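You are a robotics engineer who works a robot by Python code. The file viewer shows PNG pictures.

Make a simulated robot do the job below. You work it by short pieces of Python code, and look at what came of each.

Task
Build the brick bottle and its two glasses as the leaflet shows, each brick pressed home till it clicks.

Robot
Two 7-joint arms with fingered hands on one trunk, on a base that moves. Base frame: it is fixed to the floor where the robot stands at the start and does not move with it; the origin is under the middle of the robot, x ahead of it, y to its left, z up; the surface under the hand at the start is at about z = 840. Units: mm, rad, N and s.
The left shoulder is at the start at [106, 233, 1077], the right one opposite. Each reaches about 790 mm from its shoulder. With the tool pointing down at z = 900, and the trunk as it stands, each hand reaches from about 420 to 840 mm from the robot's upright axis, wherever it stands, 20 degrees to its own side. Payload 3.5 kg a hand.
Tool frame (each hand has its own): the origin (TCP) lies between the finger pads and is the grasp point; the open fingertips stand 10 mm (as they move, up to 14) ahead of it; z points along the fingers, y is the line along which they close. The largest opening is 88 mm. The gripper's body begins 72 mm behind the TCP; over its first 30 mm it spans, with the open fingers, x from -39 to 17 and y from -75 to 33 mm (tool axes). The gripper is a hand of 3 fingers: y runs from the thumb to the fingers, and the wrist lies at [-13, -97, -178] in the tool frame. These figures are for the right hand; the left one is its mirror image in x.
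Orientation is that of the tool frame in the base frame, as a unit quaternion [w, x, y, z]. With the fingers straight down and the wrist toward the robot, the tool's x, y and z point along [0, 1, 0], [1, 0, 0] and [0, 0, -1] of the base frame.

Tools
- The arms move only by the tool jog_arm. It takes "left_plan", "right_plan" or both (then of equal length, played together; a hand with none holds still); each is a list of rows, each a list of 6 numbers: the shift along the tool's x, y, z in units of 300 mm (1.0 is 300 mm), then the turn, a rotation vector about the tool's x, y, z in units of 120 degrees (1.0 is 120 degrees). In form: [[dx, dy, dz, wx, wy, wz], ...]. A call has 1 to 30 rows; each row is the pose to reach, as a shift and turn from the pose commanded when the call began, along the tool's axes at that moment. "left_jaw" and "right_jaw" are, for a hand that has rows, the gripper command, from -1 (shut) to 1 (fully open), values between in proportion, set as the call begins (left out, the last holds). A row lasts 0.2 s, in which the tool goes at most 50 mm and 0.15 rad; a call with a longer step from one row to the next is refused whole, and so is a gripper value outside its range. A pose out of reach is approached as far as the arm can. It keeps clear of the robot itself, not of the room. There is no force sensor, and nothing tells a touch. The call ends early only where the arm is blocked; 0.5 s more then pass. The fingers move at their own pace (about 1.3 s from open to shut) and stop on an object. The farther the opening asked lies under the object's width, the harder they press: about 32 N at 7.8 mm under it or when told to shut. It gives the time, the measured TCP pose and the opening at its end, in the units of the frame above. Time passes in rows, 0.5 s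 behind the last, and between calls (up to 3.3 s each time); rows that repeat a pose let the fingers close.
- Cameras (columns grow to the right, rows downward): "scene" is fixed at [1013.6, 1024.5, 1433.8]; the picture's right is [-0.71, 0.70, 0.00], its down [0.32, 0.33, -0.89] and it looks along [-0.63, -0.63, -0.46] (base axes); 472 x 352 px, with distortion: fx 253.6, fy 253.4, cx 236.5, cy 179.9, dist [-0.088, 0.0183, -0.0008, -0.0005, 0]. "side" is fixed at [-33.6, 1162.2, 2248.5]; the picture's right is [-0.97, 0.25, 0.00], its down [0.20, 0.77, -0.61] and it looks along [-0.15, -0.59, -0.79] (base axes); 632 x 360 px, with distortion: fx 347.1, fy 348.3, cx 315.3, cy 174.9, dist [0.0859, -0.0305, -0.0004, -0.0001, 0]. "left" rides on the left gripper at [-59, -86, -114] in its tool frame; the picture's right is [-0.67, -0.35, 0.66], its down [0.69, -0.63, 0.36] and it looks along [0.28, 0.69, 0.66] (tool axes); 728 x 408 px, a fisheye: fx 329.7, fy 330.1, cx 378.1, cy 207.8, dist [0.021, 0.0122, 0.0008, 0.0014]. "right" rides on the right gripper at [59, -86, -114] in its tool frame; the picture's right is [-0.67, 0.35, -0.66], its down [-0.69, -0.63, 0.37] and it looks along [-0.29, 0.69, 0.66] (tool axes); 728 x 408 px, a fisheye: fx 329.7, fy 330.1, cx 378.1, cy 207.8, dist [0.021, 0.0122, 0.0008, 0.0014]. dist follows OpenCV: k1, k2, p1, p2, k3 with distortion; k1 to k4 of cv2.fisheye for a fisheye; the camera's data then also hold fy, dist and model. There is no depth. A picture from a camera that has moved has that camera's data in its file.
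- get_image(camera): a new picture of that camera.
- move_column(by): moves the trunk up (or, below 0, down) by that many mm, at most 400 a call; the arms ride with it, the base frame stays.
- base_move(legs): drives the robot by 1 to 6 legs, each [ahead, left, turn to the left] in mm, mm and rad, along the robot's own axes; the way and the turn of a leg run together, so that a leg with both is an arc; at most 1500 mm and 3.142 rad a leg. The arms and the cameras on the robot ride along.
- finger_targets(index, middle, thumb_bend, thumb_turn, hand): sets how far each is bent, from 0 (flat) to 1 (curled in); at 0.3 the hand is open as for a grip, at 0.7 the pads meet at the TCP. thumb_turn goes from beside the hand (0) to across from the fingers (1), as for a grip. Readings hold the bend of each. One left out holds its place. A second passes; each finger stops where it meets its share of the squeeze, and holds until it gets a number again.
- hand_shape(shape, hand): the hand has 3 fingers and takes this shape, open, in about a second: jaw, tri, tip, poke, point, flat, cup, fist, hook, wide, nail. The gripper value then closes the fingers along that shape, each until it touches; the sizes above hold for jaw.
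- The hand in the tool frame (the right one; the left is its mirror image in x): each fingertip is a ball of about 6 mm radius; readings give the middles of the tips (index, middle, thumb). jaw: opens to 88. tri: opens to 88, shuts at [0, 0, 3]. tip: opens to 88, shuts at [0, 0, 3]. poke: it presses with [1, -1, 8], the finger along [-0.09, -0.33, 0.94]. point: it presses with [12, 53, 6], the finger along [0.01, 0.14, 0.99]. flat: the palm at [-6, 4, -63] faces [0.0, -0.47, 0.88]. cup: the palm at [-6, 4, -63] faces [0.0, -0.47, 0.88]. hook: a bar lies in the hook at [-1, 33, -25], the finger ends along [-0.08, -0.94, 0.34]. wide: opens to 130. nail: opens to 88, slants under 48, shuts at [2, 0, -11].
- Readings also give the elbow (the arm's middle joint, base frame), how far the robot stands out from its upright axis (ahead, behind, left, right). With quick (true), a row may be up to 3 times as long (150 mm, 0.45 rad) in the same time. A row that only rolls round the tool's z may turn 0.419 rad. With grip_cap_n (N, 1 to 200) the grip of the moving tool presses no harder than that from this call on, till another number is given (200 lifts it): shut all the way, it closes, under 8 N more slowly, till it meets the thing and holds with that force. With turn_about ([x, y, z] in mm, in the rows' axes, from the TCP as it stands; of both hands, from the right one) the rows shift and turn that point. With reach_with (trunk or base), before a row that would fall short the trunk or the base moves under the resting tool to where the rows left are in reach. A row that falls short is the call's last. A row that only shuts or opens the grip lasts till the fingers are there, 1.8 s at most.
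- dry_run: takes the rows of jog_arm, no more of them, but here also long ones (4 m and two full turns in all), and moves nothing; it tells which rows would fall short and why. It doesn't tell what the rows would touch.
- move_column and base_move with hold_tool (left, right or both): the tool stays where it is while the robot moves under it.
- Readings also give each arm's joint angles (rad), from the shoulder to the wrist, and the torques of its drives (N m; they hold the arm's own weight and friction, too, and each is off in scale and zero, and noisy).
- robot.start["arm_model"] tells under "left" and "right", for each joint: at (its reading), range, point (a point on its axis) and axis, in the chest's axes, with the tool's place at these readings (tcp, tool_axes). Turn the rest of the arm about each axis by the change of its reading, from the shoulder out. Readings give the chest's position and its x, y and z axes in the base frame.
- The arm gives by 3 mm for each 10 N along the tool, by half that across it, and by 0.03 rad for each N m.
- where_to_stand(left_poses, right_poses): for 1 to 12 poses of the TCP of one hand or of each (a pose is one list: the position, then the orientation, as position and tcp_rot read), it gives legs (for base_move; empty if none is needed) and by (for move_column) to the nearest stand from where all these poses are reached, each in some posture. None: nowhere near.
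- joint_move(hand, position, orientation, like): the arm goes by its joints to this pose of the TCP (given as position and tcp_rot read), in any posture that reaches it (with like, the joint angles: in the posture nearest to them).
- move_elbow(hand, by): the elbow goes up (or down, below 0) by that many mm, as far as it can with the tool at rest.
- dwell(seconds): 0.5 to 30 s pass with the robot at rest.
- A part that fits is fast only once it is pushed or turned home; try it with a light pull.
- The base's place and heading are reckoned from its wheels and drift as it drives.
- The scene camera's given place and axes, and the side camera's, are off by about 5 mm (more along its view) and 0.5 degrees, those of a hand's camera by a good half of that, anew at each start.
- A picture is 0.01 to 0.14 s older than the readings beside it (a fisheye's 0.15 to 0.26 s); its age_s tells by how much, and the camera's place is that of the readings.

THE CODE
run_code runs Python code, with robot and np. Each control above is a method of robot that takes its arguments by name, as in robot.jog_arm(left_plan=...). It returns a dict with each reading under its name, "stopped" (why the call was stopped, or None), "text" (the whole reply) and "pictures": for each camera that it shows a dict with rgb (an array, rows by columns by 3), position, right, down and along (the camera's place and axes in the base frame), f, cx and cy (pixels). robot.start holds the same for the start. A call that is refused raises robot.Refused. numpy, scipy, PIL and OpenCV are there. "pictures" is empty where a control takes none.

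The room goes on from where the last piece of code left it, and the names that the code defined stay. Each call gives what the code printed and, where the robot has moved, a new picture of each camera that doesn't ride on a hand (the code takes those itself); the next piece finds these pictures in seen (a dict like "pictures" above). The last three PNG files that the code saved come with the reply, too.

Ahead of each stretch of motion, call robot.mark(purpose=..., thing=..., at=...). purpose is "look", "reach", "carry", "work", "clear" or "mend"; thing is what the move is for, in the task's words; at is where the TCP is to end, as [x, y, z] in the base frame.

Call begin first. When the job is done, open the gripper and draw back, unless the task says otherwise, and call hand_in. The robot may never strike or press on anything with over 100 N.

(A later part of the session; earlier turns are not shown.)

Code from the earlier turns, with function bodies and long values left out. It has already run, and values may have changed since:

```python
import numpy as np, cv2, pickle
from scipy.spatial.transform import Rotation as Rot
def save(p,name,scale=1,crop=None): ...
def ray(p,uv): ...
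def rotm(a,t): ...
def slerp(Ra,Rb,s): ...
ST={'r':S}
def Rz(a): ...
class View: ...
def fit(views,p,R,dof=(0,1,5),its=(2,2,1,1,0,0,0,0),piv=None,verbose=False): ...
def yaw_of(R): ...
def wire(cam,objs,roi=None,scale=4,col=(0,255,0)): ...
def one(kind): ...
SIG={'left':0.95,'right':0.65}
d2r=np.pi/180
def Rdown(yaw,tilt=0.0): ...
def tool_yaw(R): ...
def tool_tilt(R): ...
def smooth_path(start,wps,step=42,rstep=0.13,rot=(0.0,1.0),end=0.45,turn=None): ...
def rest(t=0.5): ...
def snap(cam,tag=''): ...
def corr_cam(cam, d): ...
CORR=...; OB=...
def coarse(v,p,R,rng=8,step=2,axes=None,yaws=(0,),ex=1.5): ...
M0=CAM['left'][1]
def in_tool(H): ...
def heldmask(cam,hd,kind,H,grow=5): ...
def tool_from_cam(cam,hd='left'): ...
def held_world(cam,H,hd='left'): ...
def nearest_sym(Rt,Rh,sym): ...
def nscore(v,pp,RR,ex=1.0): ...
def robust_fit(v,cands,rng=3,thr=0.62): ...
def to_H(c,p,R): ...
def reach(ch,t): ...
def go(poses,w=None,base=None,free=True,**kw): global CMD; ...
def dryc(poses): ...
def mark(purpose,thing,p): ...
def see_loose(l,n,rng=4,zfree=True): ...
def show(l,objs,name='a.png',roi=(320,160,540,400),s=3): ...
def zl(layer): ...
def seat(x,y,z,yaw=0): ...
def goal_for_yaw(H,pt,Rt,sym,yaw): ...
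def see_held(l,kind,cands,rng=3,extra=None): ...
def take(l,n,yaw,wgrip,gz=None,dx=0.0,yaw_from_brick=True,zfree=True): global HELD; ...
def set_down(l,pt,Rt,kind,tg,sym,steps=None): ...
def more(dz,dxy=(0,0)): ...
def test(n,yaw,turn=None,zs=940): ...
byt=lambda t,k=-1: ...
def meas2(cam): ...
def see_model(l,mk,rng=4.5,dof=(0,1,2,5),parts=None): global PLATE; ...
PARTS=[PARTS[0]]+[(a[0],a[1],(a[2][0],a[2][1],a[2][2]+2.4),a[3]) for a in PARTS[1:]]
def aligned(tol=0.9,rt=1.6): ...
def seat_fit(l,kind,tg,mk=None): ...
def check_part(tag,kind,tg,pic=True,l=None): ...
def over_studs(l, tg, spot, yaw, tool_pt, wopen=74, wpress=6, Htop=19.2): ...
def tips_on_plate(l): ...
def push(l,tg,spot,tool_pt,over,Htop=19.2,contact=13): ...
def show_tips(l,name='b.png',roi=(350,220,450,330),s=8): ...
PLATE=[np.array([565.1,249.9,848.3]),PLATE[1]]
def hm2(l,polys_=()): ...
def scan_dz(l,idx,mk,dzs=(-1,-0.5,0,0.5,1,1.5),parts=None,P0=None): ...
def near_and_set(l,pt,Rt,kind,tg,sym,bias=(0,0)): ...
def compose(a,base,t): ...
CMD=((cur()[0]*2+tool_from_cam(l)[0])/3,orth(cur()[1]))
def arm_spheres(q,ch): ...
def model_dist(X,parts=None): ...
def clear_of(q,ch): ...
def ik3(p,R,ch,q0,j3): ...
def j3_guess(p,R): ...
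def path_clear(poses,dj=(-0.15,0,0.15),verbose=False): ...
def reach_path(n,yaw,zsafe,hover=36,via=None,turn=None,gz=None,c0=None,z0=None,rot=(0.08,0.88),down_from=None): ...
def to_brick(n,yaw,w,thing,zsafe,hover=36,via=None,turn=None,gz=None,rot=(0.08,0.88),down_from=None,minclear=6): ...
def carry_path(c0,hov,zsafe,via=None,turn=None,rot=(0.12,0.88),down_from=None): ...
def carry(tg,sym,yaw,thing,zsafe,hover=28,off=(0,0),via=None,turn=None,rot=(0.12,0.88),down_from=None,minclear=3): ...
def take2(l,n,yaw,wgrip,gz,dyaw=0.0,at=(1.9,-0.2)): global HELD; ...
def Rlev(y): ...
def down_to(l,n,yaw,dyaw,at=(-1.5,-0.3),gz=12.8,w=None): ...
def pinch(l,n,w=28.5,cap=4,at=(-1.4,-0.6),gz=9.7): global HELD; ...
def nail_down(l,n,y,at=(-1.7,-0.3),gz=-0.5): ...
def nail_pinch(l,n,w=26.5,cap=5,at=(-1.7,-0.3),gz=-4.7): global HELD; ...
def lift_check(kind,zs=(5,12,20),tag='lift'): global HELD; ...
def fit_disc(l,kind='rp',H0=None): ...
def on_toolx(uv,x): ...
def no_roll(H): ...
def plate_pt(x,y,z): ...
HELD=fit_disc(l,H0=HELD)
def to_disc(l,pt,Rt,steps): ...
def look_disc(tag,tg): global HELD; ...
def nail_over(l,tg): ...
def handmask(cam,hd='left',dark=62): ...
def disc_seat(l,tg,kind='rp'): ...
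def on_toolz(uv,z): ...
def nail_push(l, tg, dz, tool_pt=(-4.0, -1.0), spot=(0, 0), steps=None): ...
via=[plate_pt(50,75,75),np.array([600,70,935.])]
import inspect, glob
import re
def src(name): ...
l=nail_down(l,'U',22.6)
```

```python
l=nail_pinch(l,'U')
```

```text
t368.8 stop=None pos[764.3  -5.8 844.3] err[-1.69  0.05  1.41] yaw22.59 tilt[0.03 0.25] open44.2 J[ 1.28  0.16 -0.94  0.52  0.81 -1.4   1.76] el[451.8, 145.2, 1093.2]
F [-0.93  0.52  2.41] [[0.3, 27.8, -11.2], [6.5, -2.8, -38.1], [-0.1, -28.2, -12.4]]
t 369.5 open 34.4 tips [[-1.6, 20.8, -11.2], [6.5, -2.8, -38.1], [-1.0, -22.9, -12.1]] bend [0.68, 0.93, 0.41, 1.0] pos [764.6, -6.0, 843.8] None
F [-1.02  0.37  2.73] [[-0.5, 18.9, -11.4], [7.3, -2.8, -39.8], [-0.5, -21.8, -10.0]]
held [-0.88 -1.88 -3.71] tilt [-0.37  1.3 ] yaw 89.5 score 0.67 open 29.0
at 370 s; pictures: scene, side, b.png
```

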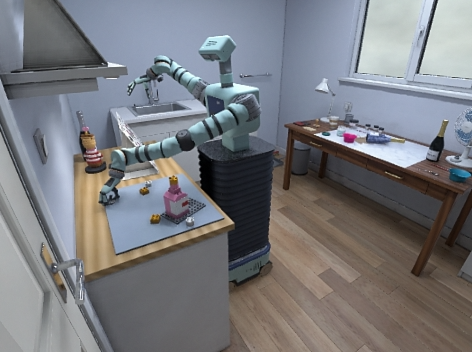

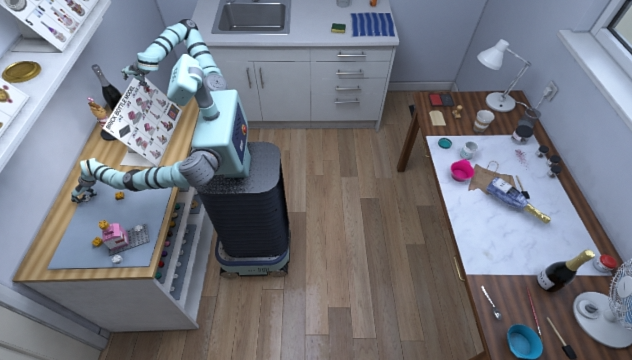

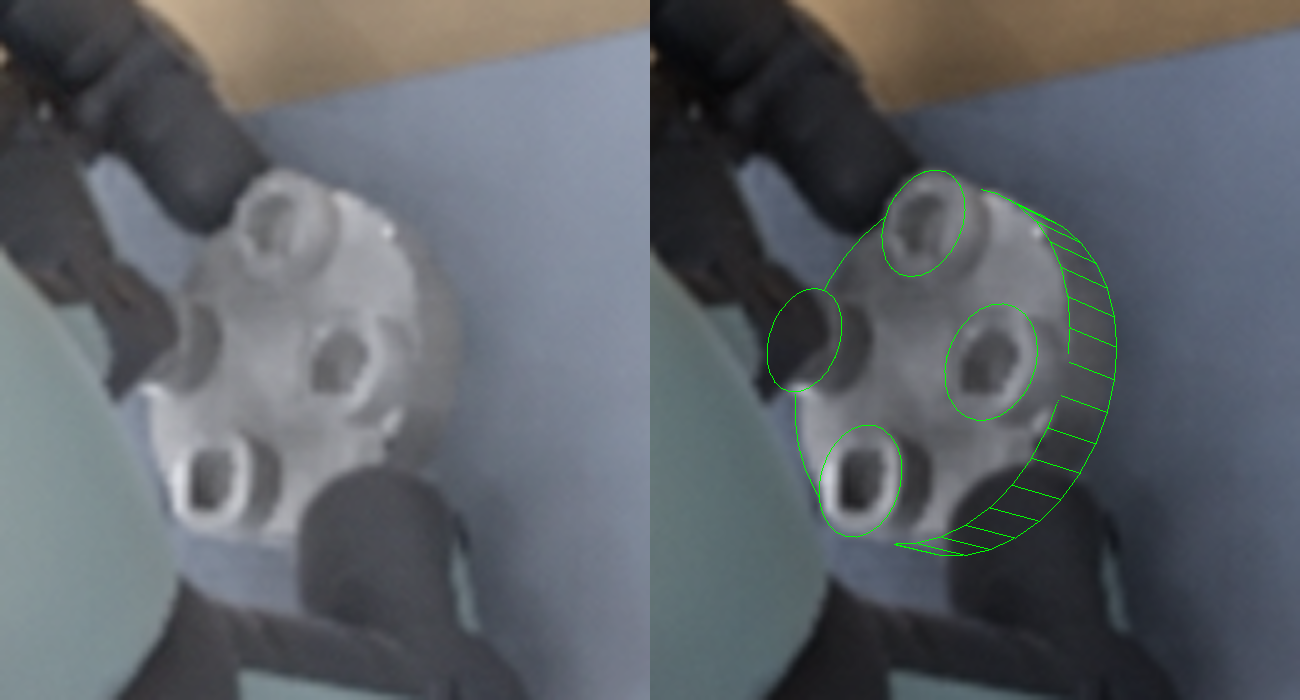

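```python
TG=(48,-32,zl(0),0)
mark('carry','white round plate',seat(*TG)[0]+[0,0,3])
l=lift_check('rp');HELD=fit_disc(l,H0=HELD);show(l,[(one('rp'),*held_world(l,HELD))],'a.png',roi=(320,200,450,340),s=5)
```

```text
t371.1 stop=None pos[765.3  -5.3 864.7] err[0.71 0.97 1.69] yaw22.59 tilt[-0.06  0.32] open27.3 J[ 1.27  0.2  -0.9   0.62  0.83 -1.5   1.79] el[457.2, 156.1, 1092.7]
held [ 0.6   0.81 -0.47] tilt [-3.91 -7.25] yaw 91.3 score 0.63 open 27.4
[[-1.4, 18.8, -11.1], [7.0, -2.2, -44.8], [-1.0, -21.3, -11.4]]
0.62 (array([ 0.35,  0.48, -0.92]), array([-3.91, -7.29]), 91.29500380754382)
0.63 (array([ 0.81,  1.09, -0.16]), array([-4.07, -7.44]), 91.18682563556547)
0.63 (array([ 0.7 ,  0.9 , -0.37]), array([-4.18, -7.32]), 91.1278692972329)
0.63 (array([ 0.67,  0.95, -0.31]), array([-3.8 , -7.35]), 91.34106713361965)
at 372 s; pictures: scene, side, a.png
```

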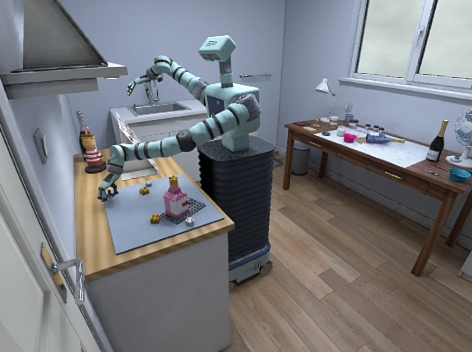

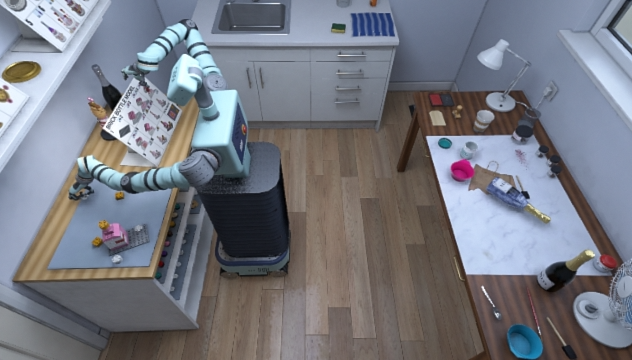

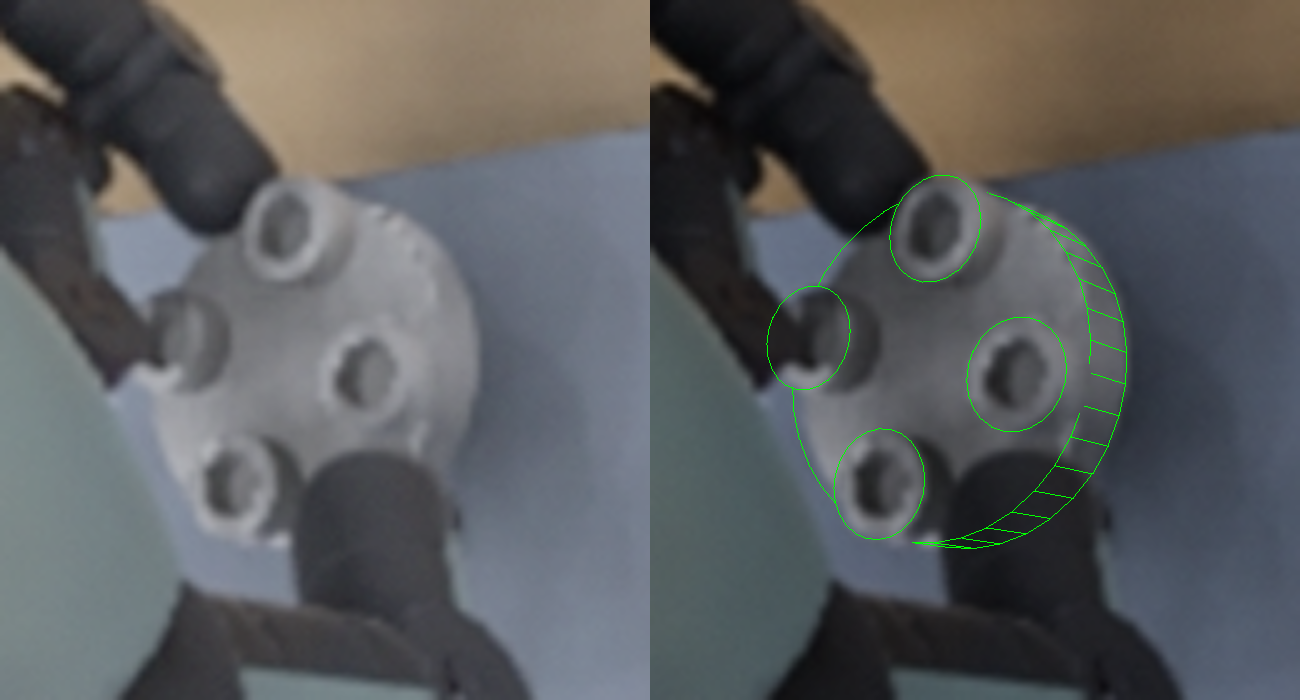

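```python
def level_H(H,z=None):
    d=CORR['left'];Mc=M0@Rot.from_rotvec(d[3:]).as_matrix();R=Mc@H[1];u=R[:,2].copy();u2=np.array([0,0,-1.0])
    ax=np.cross(u,u2);Q=rotm(ax,np.arcsin(np.linalg.norm(ax))) if np.linalg.norm(ax)>1e-6 else np.eye(3)
    return (H[0],Mc.T@Q@R)
HL=level_H(HELD);print(in_tool(HL))
pt,Rt=seat(*TG)
hov=goal_for_yaw(HL,pt+PLATE[1]@np.array([0,0,17]),Rt,4,-81)
print(hov[0],tool_yaw(hov[1]),tool_tilt(hov[1]))
for via in ([(740,10,895),(600,90,895),(500,170,893),(505,260,890)],[(740,10,895),(590,90,895),(480,170,893),(495,260,890)]):
  for rot in ((0.05,0.85),(0.05,0.7)):
    path=smooth_path(CMD,via+[hov],step=40,rstep=0.12,rot=rot)
    print(len(path),dryc(path),path_clear(path))
path_clear(path,verbose=True)
```

```text
(array([ 0.35,  0.48, -0.92]), array([-0.,  0.]), 91.03682401517372)
[515.95 284.25 869.59] -79.74602223337126 [-0.  0.]
18 every row is in reach (7.4, 'body', 17, -0.15)
20 every row is in reach (7.4, 'body', 19, -0.15)
19 every row is in reach (7.4, 'body', 18, -0.15)
20 every row is in reach (7.4, 'body', 19, -0.15)
0 [749.   4. 881.] 22 (98.35335705394812, 'elbow') 0.0
1 [734.  13. 889.] 15 (82.71529669705248, 'elbow') 0.0
2 [717.  22. 892.] 8 (70.93209923963506, 'elbow') 0.0
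3 [699.  32. 894.] 1 (66.29344115773183, 'elbow') 0.0
4 [682.  41. 895.] -5 (65.92905521641575, 'forearm') 0.0
5 [664.  50. 895.] -12 (66.96985540048729, 'forearm') 0.0
6 [647.  60. 895.] -19 (68.60182612167762, 'forearm') 0.0
7 [629.  70. 895.] -26 (67.866650764713, 'forearm') 0.0
8 [612.  80. 895.] -33 (65.66124691032199, 'forearm') 0.0
9 [595.  90. 895.] -39 (62.227950563562075, 'wrist') 0.0
10 [578. 100. 895.] -46 (53.19268158604022, 'wrist') 0.0
11 [562. 111. 894.] -53 (46.8328061759363, 'wrist') 0.0
12 [545. 123. 894.] -60 (42.597347562857436, 'wrist') 0.0
13 [529. 134. 894.] -67 (40.57528172409795, 'wrist') 0.0
14 [514. 147. 894.] -73 (40.01177316837854, 'wrist') 0.0
15 [501. 163. 893.] -80 (40.90982915843544, 'wrist') 0.0
16 [487. 199. 892.] -80 (48.59565524659024, 'wrist') 0.0
17 [492. 238. 890.] -80 (42.15791676285774, 'body') 0.0
18 [506. 273. 879.] -80 (20.325110832732925, 'body') 0.0
19 [516. 284. 870.] -80 (7.362896325123472, 'body') 0.0
at 372 s; pictures: scene, side
```

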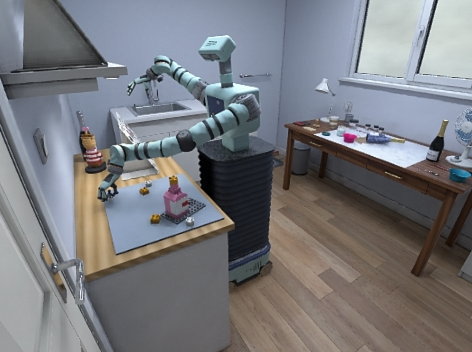

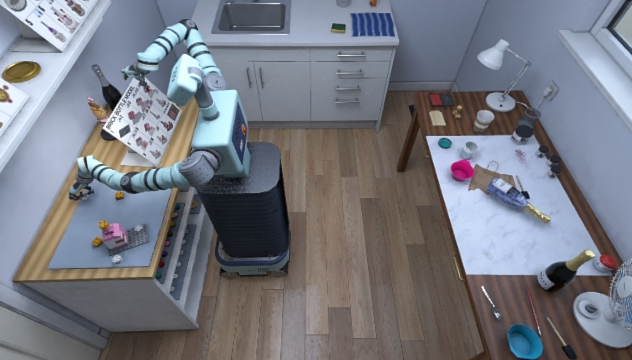

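```python
via=[(740,10,895),(600,90,895),(500,170,893),(503,260,890)]
path=smooth_path(CMD,via+[hov],step=40,rstep=0.12,rot=(0.05,0.85))
print(dryc(path),path_clear(path))
go(path);rest()
l=snap('left','hovU');HELD=fit_disc(l,H0=HELD)
l,pt,Rt=look_disc('hov',TG);print(in_tool(HELD),PLATE[0],yaw_of(PLATE[1]))
from PIL import Image
Image.fromarray(l['rgb']).resize((1456,816),Image.LANCZOS).save('c.png')
```

```text
every row is in reach (7.4, 'body', 17, -0.15)
t376.3 stop=None pos[516.6 287.2 870.1] err[0.65 2.95 0.51] yaw-79.90 tilt[-0.11 -0.01] open27.0 J[ 0.36  1.58 -0.75  1.94  2.23 -0.77 -0.87] el[305.0, 535.9, 1181.8]
1.0 (array([6.56, 4.49, 4.14]), array([2.88, 6.64]), 93.77529410849502)
1.02 (array([ 5.43,  1.63, -0.7 ]), array([ 1.55, -6.62]), 91.62961728737521)
1.03 (array([ 5.76, -0.62, -3.81]), array([-7.15,  5.12]), 84.95707336620988)
1.03 (array([ 6.82,  2.03, -2.32]), array([-11.21,   4.93]), 87.15135523064177)
model [568.21 260.07 846.19] -170.81 tilt [0. 0.] moved [-0.67  0.13 -0.67] score 0.8
held [7.24 5.18 4.98] tilt [2.66 6.75] yaw 93.8 score 1.0 open 27.0
MIS [-8.07  4.3  12.  ] [-6.48 -2.99 -2.53]
(array([7.24, 5.18, 4.98]), array([2.66, 6.75]), 93.82754627714034) [568.21 260.07 846.19] -170.8147262239852
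at 377 s; pictures: scene, side, a.png, c.png
```

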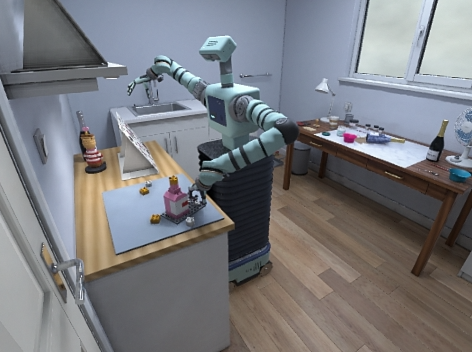

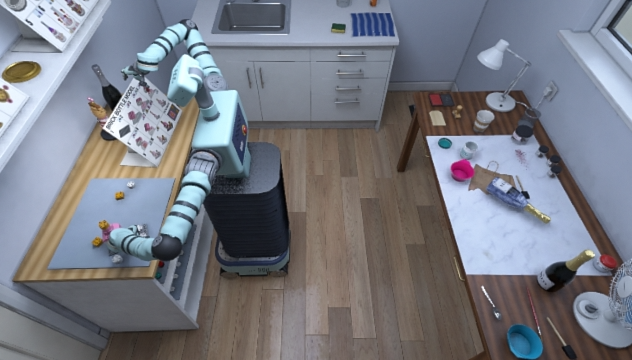

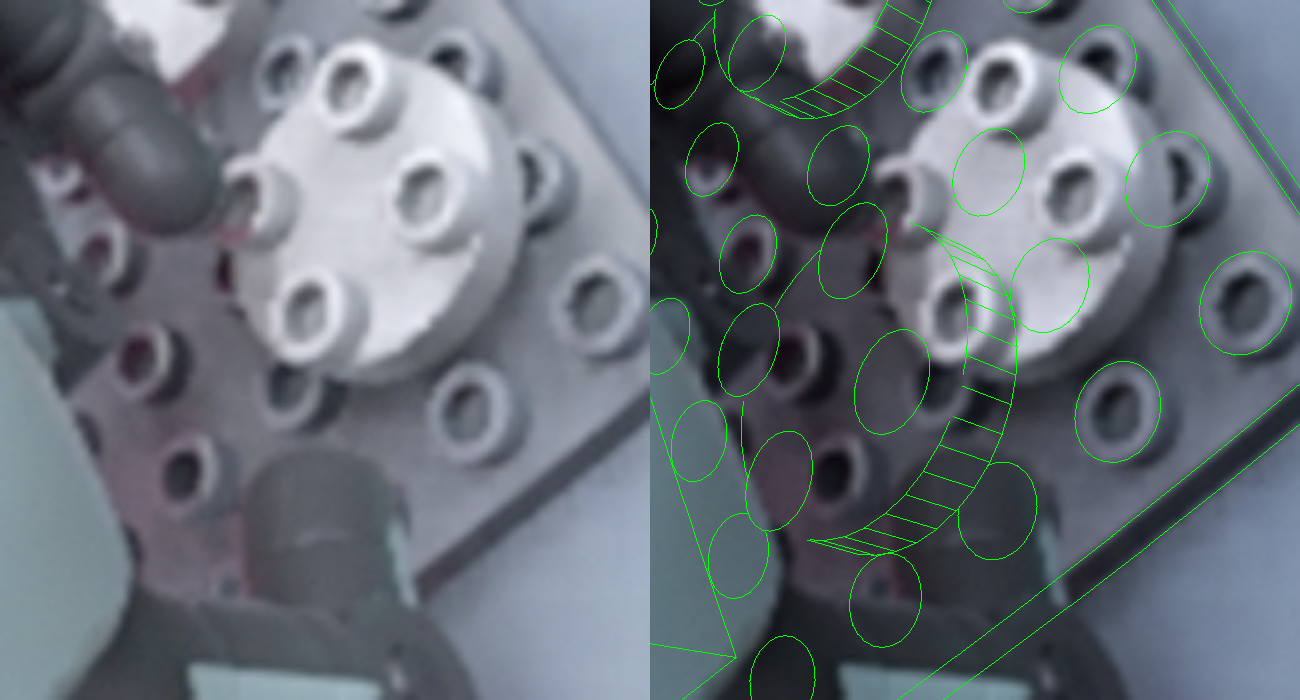

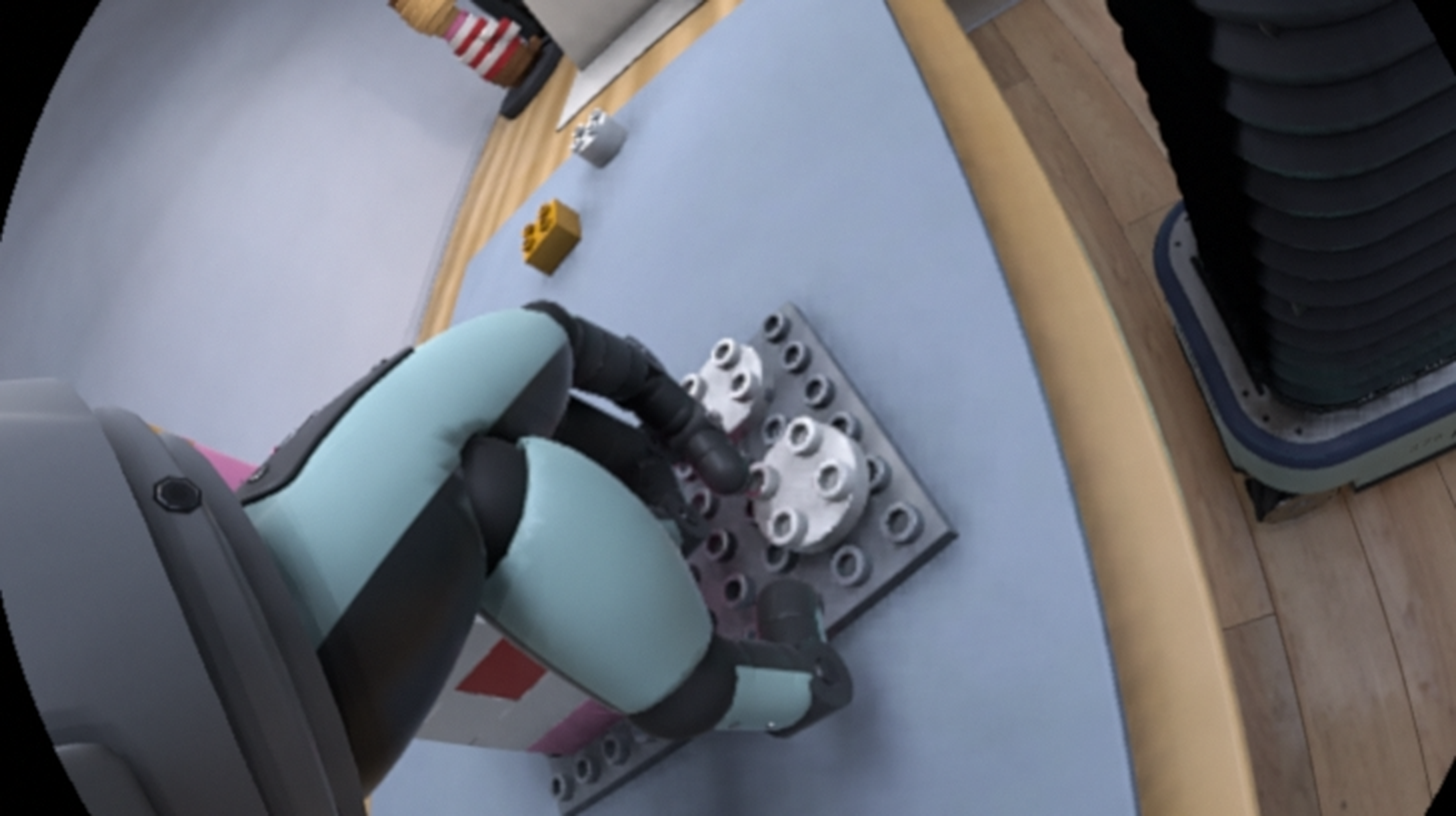

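```python
c=corr_cam(l,CORR['left']);pt,Rt=seat(*TG)
def find_disc(l,guess=(0,0,4.5),rng=12,verbose=True):
    c=corr_cam(l,CORR['left']);v=View(c,one('rp'),handmask(l),SIG['left']);pt,Rt=seat(*TG)
    p,R=coarse(v,pt+PLATE[1]@np.array(guess,float),Rt,rng,2.0,axes=[PLATE[1][:,0],PLATE[1][:,1]],ex=1.0)
    p,R,inf=fit([v],p,R,(0,1,5),(2,1,0,0));out=[]
    e=(p-c['position']);e/=abs(e[2])
    for dz in (-3,-1.5,0,1.5):
        p2,R2,inf=fit([v],p-e*dz,R,(0,1,3,4,5),(1,0,0,0,0,0));s=float(nscore(v,p2,R2,0));out.append((s,p2,R2))
        if verbose: print((PLATE[1].T@(p2-pt)).round(2),np.degrees(Rot.from_matrix(Rt.T@R2).as_rotvec()).round(1),round(s,3))
    s,p,R=min(out,key=lambda t:t[0]);p,R,inf=fit([v],p,R,range(6),(0,0,0,0))
    print('free',(PLATE[1].T@(p-pt)).round(2),np.degrees(Rot.from_matrix(Rt.T@R).as_rotvec()).round(1),round(float(nscore(v,p,R,0)),3));return p,R
p,R=find_disc(l)
see_model(l,heldmask(l,'left','rp',to_H(c,p,R),6));p,R=find_disc(l,guess=PLATE[1].T@(p-seat(*TG)[0]),rng=2)
show(l,[(PARTS,*PLATE),(one('rp'),p,R)],'a.png',roi=(340,190,480,320),s=5);print(tips_on_plate(l))
```

```text
[-11.76 -10.45   1.58] [-6.4 -0.7  0.1] 0.882
[-10.84 -11.59   3.14] [-8.5 -1.4 -0. ] 0.877
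[-10.02 -12.56   4.63] [-8.4 -0.3  1.5] 0.871
[ -9.77 -13.18   6.15] [-8.4  3.3  1.9] 0.881
free [-10.46 -12.05   3.92] [-8.9 -0.6  0.7] 0.877
model [568.21 260.07 846.21] -170.82 tilt [0. 0.] moved [0.   0.   0.02] score 0.85
[-15.25  -9.39   0.92] [ 3.3  0.4 -0.1] 0.876
[-15.03  -9.53   2.46] [5.5 2.1 0.5] 0.894
[-14.08 -10.36   3.94] [ 4.   1.7 -1.1] 0.882
[-12.97 -11.3    5.42] [ 3.1  0.4 -0.1] 0.889
free [-16.51  -8.73  -0.06] [2.4 3.1 1. ] 0.893
[[ 48.07 -13.06  35.26]
 [ 40.71 -36.19  63.49]
 [ 48.35 -52.56  34.05]]
at 377 s; pictures: a.png
```

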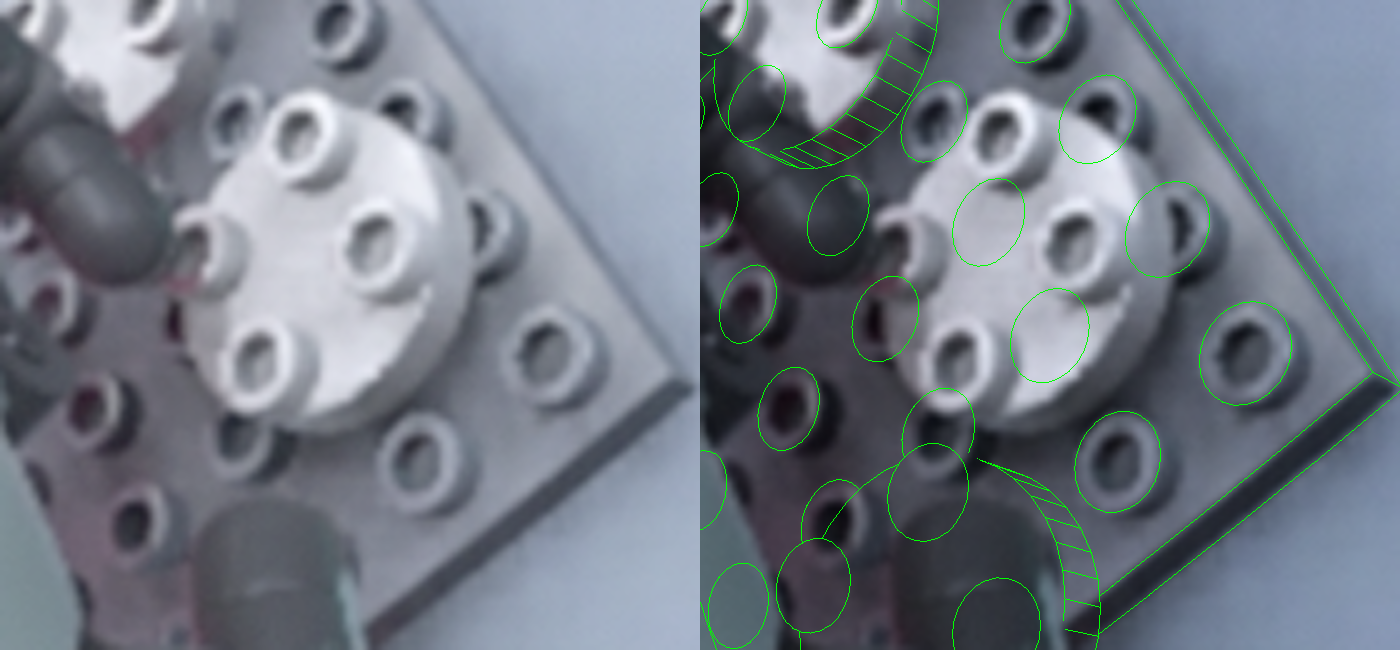

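```python
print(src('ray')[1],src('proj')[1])
c=corr_cam(l,CORR['left']);pt,Rt=seat(*TG)
px=np.array([(300,135),(375,243),(258,362),(195,248)])/5+[340,190]-0.4
def hitz(c,uv,z):
    d=ray(c,*uv) if len(inspect.signature(ray).parameters)==3 else ray(c,uv)
    d=np.array(d).reshape(-1)[-3:];o=np.array(c['position']);return o+d*(z-o[2])/d[2]
for z in (3,4.5,6):
    P=np.array([PLATE[1].T@(hitz(c,u,pt[2]+z+6.4+4.5)-pt) for u in px]);print(z,P.round(1),P.mean(0).round(1))
```

```text
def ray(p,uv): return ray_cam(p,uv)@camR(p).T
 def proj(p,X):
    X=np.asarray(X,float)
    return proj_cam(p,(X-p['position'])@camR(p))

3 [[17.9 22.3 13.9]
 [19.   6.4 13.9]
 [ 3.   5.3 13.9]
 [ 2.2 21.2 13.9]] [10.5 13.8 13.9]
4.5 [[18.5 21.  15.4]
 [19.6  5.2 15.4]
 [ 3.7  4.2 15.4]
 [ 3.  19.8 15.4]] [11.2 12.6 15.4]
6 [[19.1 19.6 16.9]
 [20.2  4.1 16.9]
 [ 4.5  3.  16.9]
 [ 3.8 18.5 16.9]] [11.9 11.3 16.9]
at 377 s; pictures: none, as the robot has not moved
```

```python
see_model(l,heldmask(l,'left','rp',to_H(c,pt+PLATE[1]@np.array([11.2,12.6,4.5]),Rt),6))
p,R=find_disc(l,guess=(11.2,12.6,4.5),rng=2)
show(l,[(PARTS,*PLATE),(one('rp'),p,R)],'a.png',roi=(340,190,480,320),s=5);print(tips_on_plate(l))
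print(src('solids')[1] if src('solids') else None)
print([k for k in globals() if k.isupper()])
```

```text
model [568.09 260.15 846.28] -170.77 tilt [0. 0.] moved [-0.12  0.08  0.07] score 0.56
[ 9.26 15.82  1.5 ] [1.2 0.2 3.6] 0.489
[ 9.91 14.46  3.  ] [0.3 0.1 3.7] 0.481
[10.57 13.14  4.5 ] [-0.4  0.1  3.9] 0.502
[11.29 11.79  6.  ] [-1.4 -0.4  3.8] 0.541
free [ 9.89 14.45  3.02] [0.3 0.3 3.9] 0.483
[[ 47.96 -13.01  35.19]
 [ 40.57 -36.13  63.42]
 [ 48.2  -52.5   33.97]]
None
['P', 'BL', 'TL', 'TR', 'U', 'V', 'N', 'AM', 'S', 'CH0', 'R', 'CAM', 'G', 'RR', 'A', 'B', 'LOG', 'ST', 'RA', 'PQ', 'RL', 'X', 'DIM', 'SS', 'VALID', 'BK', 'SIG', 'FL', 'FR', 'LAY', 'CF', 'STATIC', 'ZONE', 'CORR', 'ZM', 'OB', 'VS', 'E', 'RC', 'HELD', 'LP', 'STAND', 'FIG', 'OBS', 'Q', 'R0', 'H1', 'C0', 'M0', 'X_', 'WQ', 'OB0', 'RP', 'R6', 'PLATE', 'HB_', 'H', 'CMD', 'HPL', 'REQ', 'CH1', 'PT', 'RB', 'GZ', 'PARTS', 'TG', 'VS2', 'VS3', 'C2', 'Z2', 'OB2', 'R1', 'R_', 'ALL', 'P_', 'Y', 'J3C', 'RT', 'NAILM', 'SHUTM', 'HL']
at 377 s; pictures: a.png
```

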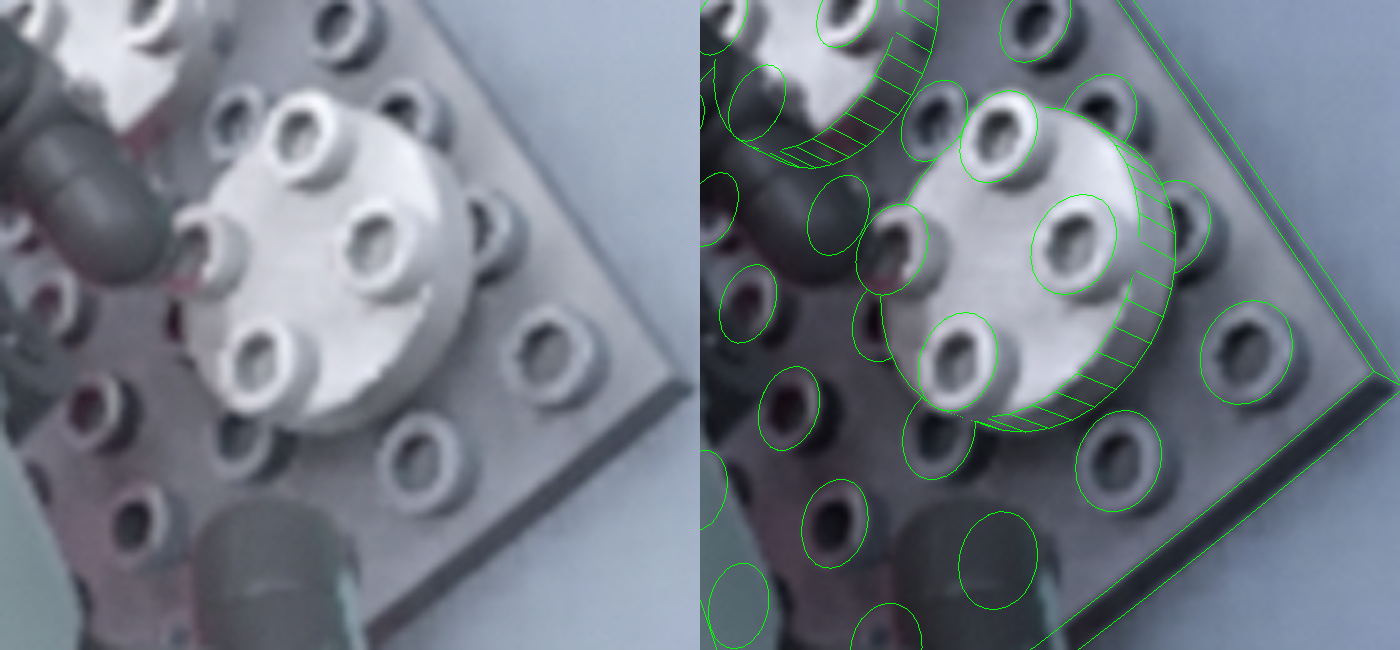

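```python
OB['U']=(one('rp'),p+[0,0,0.0],R)
HELD_=HELD;base=tool_from_cam(l);yU=yaw_of(PLATE[1])+90+3.9;Rg=Rdown(yU*d2r);tgt=(p-Rg@np.array([-1.5,-0.6,0.5]),Rg)
print(base[0],tgt[0],path_clear([tgt]))
mark('mend','white round plate',tgt[0]-[0,0,3])
path=[(0.5*(base[0]+np.array([*tgt[0][:2],base[0][2]])),slerp(base[1],Rg,0.5)),(np.array([*tgt[0][:2],base[0][2]-2]),Rg),(np.array([*tgt[0][:2],base[0][2]-7]),Rg),(tgt[0]+[0,0,5],Rg),tgt]
go(path,w=42,base=base,free=False);ST['r0']=rest()
l=snap('left','downU2');c=corr_cam(l,CORR['left'])
see_model(l,heldmask(l,'left','rp',to_H(c,p,R),7))
p,R=find_disc(l,guess=(9.9,14.45,3.0),rng=2);print(in_tool(to_H(c,p,R)),tips_on_plate(l))
show(l,[(PARTS,*PLATE),(one('rp'),p,R)],'a.png',roi=(320,200,460,340),s=5)
```

```text
[516.33 284.85 869.82] [509.73 267.95 856.45] (14.8, 'body', 0, -0.15)
t378.0 stop=None pos[511.3 267.6 856.9] err[ 1.57 -0.35  0.45] yaw-77.03 tilt[0.2  0.25] open42.2 J[ 0.39  1.55 -0.8   1.99  2.05 -0.69 -0.72] el[307.0, 532.3, 1172.1]
model [568.35 260.37 847.  ] -170.77 tilt [0. 0.] moved [0.25 0.22 0.72] score 0.63
[ 7.88 17.01  0.01] [2.4 1.  3.8] 0.655
[ 8.75 15.82  1.51] [1.8 1.  3.9] 0.603
[ 9.64 14.55  3.  ] [0.7 0.9 4.2] 0.577
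[10.6  13.24  4.5 ] [-0.5  0.7  4.6] 0.59
free [ 9.72 14.45  3.16] [0.7 1.  4.2] 0.578
(array([-1.94, -1.03,  0.43]), array([-0.7 , -0.77]), 179.6600749635888) [[ 53.26  10.36  21.13]
 [ 49.56 -20.24  50.18]
 [ 57.66 -44.57  21.97]]
at 379 s; pictures: scene, side, a.png
```

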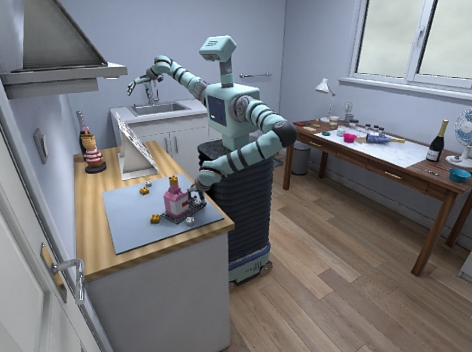

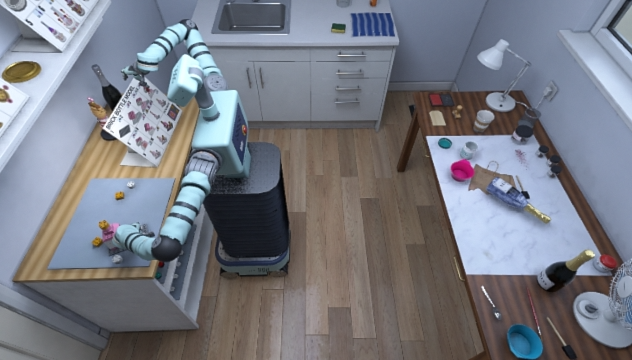

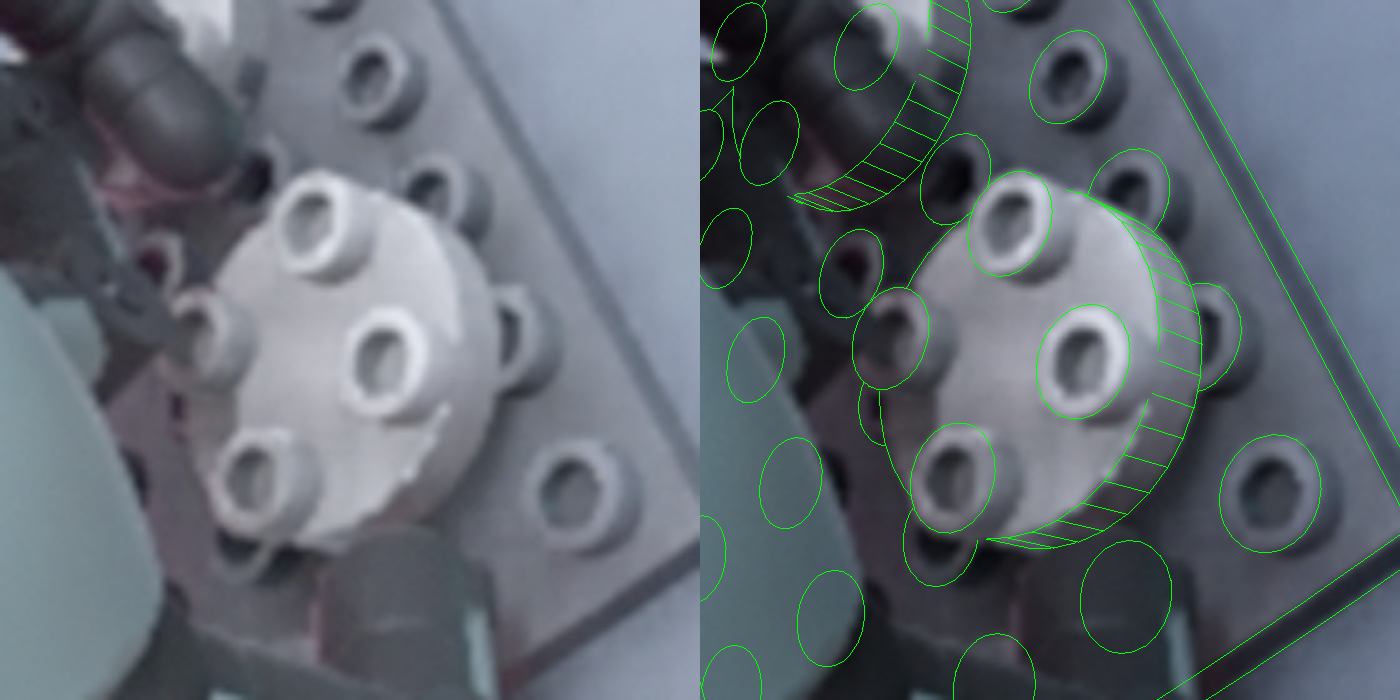

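```python
OB['U']=(one('rp'),p,R)
l=nail_pinch(l,'U',at=(-1.4,-0.6),gz=-2.7)
print(tips_on_plate(l))
```

```text
t379.3 stop=None pos[510.5 267.7 854.2] err[ 0.44 -0.46  0.09] yaw-77.03 tilt[-0.05 -0.58] open42.0 J[ 0.38  1.54 -0.8   1.97  2.08 -0.69 -0.74] el[305.3, 530.9, 1170.1]
F [1.26 0.56 5.66] [[-0.7, 26.3, -10.3], [6.6, -3.2, -39.9], [0.0, -28.0, -11.7]]
t 381.0 open 27.8 tips [[-0.4, 19.3, -11.9], [7.2, -3.1, -45.9], [-1.3, -21.1, -12.1]] bend [0.7, 0.98, 0.5, 1.0] pos [510.1, 267.3, 854.1] None
F [ 0.41 -0.05  4.85] [[-0.4, 19.3, -11.9], [6.8, -3.7, -48.1], [-0.9, -19.8, -12.7]]
held [-3.05 -1.35  0.46] tilt [-2.35 -1.87] yaw 173.2 score 0.92 open 27.6
[[ 55.92   4.47  20.3 ]
 [ 50.14 -19.25  56.28]
 [ 58.96 -34.52  20.78]]
at 382 s; pictures: scene, side, b.png
```

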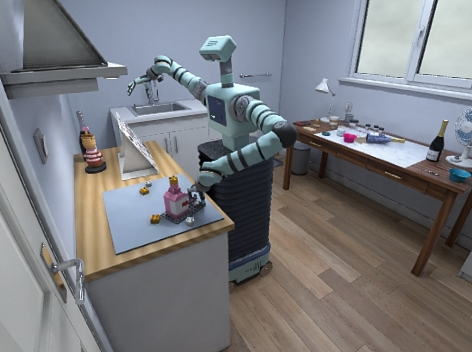

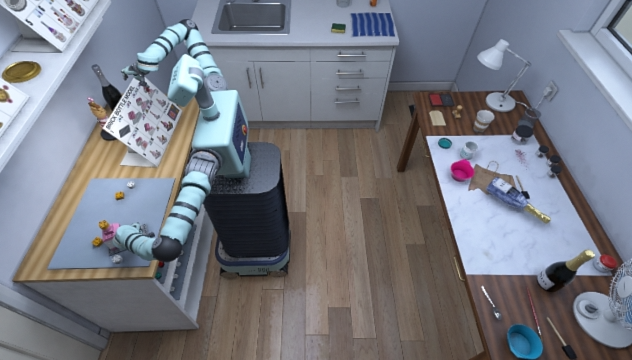

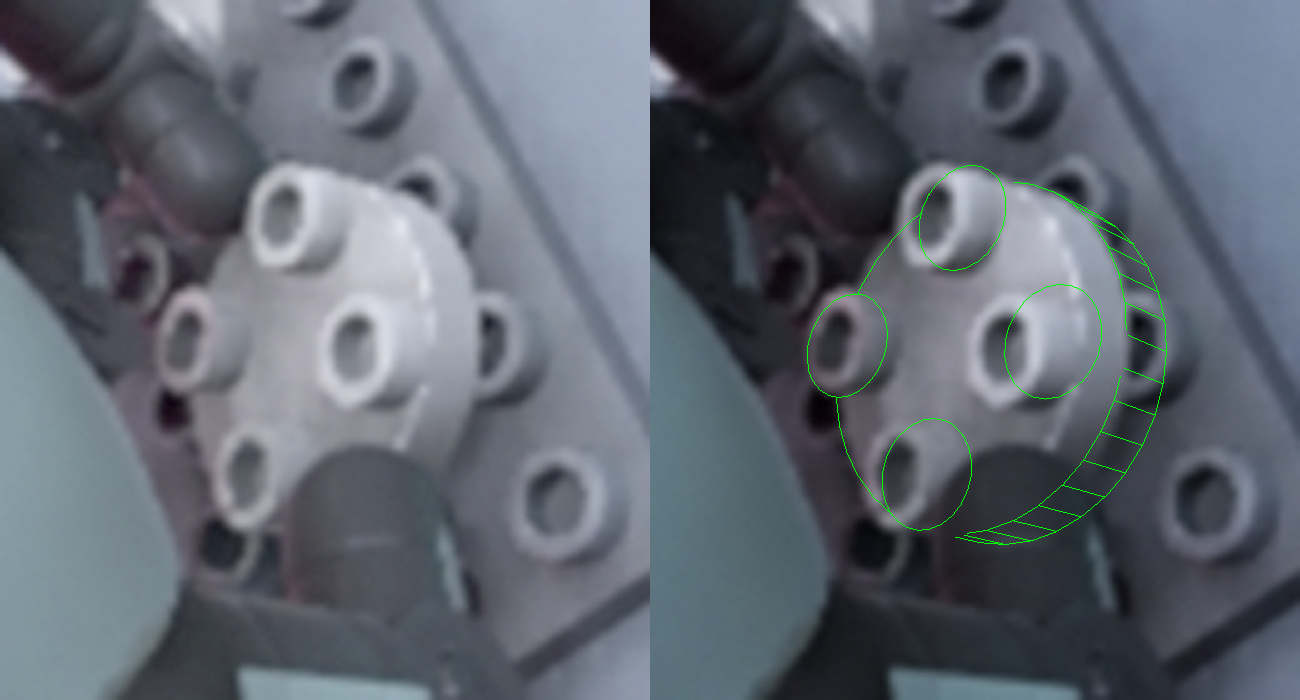

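```python
def disc_any(l,p0,R0,verbose=True,tilts=(-16,-8,0,8,16),dzs=(0,)):
    c=corr_cam(l,CORR['left']);v=View(c,one('rp'),handmask(l),SIG['left']);pT,RT=tool_from_cam(l);res=[]
    e=(p0-c['position']);e/=abs(e[2])
    for dz in dzs:
      for rx in tilts:
        for ry in tilts:
            R=RT@rotm([1,0,0],rx*d2r)@rotm([0,1,0],ry*d2r)@RT.T@Rz(yaw_of(R0)*d2r);p=p0-e*dz+(R0-R)@np.array([0,0,10.])
            res.append((float(nscore(v,p,R,1.0)),p,R))
    res.sort(key=lambda t:t[0]);out=[]
    for s_,p,R in res[:6]:
        p,R,inf=robust_fit(v,[(p,R)],1.5);out.append((inf['score'],p,R))
    out.sort(key=lambda t:t[0]);pt,Rt=seat(*TG)
    for s_,p,R in out[:4]:
        if verbose: print(s_,(PLATE[1].T@(p-pt)).round(2),np.degrees(Rot.from_matrix(Rt.T@nearest_sym(R,Rt,4)).as_rotvec()).round(1),in_tool(to_H(c,p,R)))
    return out[0][1:]
c=corr_cam(l,CORR['left']);pt,Rt=seat(*TG)
px=np.array([(285,217),(352,352),(245,472),(190,340)])/5+[320,200]-0.4
P=np.array([hitz(c,u,pt[2]+3+6.4+4) for u in px]);p0=P.mean(0)-[0,0,10.4]
p,R=disc_any(l,p0,Rt@Rz(4*d2r))
see_model(l,heldmask(l,'left','rp',to_H(c,p,R),7))
p,R=disc_any(l,p,R,tilts=(-16,-8,0,8,16),dzs=(-1.5,0,1.5));HELD=to_H(c,p,R)
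show(l,[(PARTS,*PLATE),(one('rp'),p,R)],'a.png',roi=(320,200,460,340),s=5);print(tips_on_plate(l))
```

```text
0.55 [10.9  18.2   0.97] [ 0.9 -7.8  5.8] (array([-2.14,  0.77,  0.63]), array([ 7.56, -0.36]), 177.91527800581395)
0.55 [10.9  18.21  0.98] [ 1.1 -7.7  5.8] (array([-2.15,  0.78,  0.62]), array([ 7.52, -0.47]), 177.88485910118152)
0.56 [11.16 17.99  1.21] [ 0.8 -8.7  5. ] (array([-2.4 ,  0.55,  0.39]), array([ 8.46, -0.18]), 178.62362701096896)
0.56 [11.1  17.91  1.25] [ 0.7 -7.9  5.8] (array([-2.33,  0.48,  0.35]), array([ 7.71, -0.08]), 177.88118779037032)
model [568.13 259.05 846.67] -170.79 tilt [0. 0.] moved [-0.22 -1.32 -0.34] score 0.65
0.55 [10.26 17.24  0.98] [ 1.1 -7.8  5.7] (array([-1.95,  1.06,  0.96]), array([ 7.58, -0.51]), 178.00176170886857)
0.55 [10.15 17.39  0.82] [ 1.3 -7.7  5.6] (array([-1.85,  1.23,  1.12]), array([ 7.53, -0.68]), 178.12756869828056)
0.55 [10.51 16.91  1.35] [ 0.9 -7.8  5.8] (array([-2.17,  0.72,  0.59]), array([ 7.56, -0.3 ]), 177.89076731586022)
0.55 [10.16 17.39  0.8 ] [ 1.2 -7.7  5.6] (array([-1.85,  1.23,  1.14]), array([ 7.54, -0.61]), 178.07848445869354)
[[ 55.5    3.22  20.63]
 [ 49.72 -20.5   56.62]
 [ 58.54 -35.77  21.11]]
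at 382 s; pictures: a.png
```

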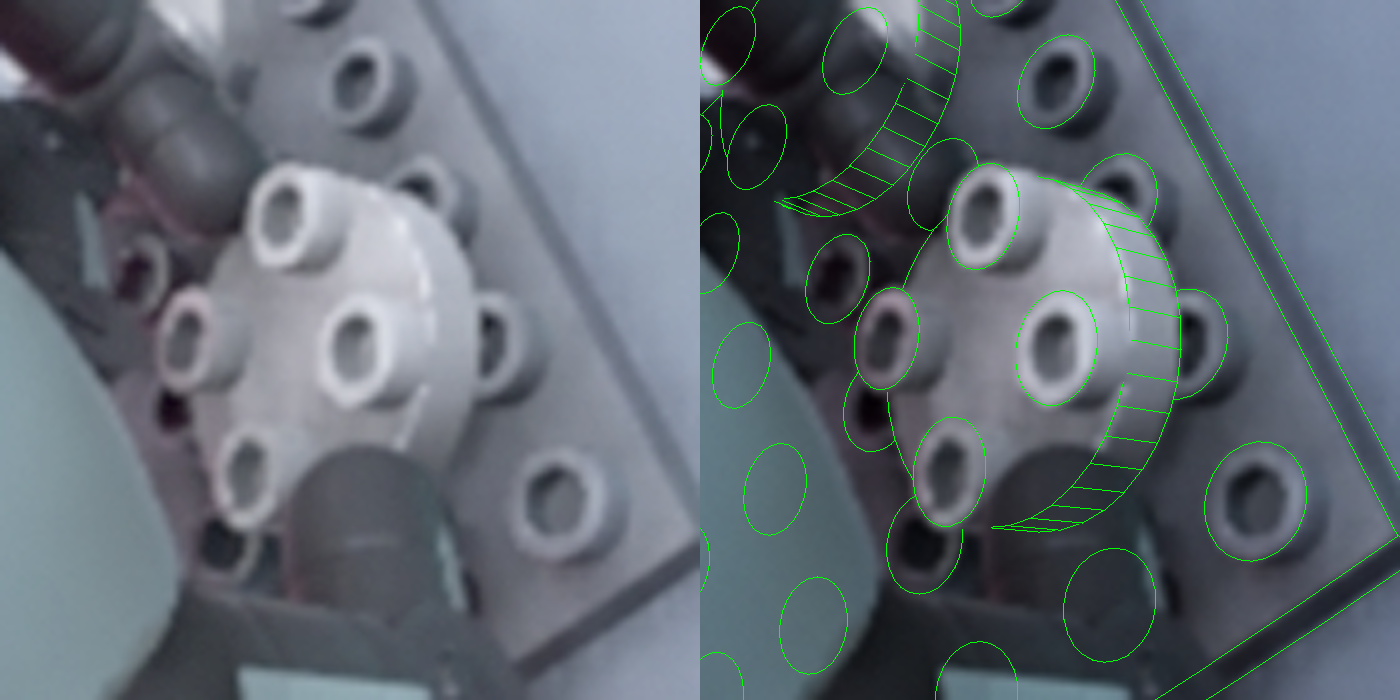

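```python
go([(CMD[0]+[0,0,z],CMD[1]) for z in (3,7,9)]);rest()
l=snap('left','liftU2');c=corr_cam(l,CORR['left'])
p,R=disc_any(l,*held_world(l,HELD),dzs=(-3,0));see_model(l,heldmask(l,'left','rp',to_H(c,p,R),7));p,R=disc_any(l,p,R);HELD=to_H(c,p,R)
show(l,[(PARTS,*PLATE),(one('rp'),p,R)],'a.png',roi=(320,200,460,340),s=5);print(tips_on_plate(l),ST['r']['left_fingertips'])
```

```text
t382.6 stop=None pos[510.7 267.9 861.7] err[ 1.81 -0.68 -0.49] yaw-77.03 tilt[-0.2  -0.25] open26.8 J[ 0.39  1.55 -0.79  1.99  2.08 -0.69 -0.73] el[306.7, 532.7, 1173.0]
0.57 [12.05 15.49  6.34] [-2.  -0.9  4.4] (array([-1.82, -0.18,  2.32]), array([0.66, 2.1 ]), 179.3610139665818)
0.58 [11.72 15.97  5.8 ] [-1.6 -0.7  4.4] (array([-1.52,  0.31,  2.87]), array([0.48, 1.73]), 179.38777567510596)
0.94 [13.24 16.1   9.39] [ -9.1 -13.    9.5] (array([-3.06,  0.35, -0.72]), array([12.74,  8.91]), 173.09606596135376)
0.94 [13.   16.54  8.79] [ -9.2 -13.1   9.4] (array([-2.85,  0.81, -0.12]), array([12.87,  8.94]), 173.14777681433515)
model [566.23 258.64 846.57] -170.92 tilt [0. 0.] moved [-1.89 -0.41 -0.1 ] score 0.62
0.58 [ 9.98 15.71  6.25] [-1.8 -0.6  4.6] (array([-1.66,  0.01,  2.52]), array([0.37, 1.93]), 179.33601555256385)
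0.58 [10.19 15.35  6.67] [-2.2 -0.4  4.6] (array([-1.85, -0.36,  2.1 ]), array([0.16, 2.3 ]), 179.25927004203217)
0.58 [ 9.65 16.26  5.58] [-1.4 -0.7  4.3] (array([-1.36,  0.59,  3.19]), array([0.46, 1.53]), 179.54709230186737)
0.58 [ 9.96 15.73  6.2 ] [-1.8 -0.6  4.5] (array([-1.64,  0.04,  2.57]), array([0.35, 1.95]), 179.34150770825386)
[[ 55.83   1.96  25.65]
 [ 49.6  -20.18  58.38]
 [ 59.1  -37.31  26.67]] [[-0.8, 18.4, -10.2], [6.8, -3.2, -43.0], [-1.4, -21.0, -11.3]]
at 383 s; pictures: scene, side, a.png
```

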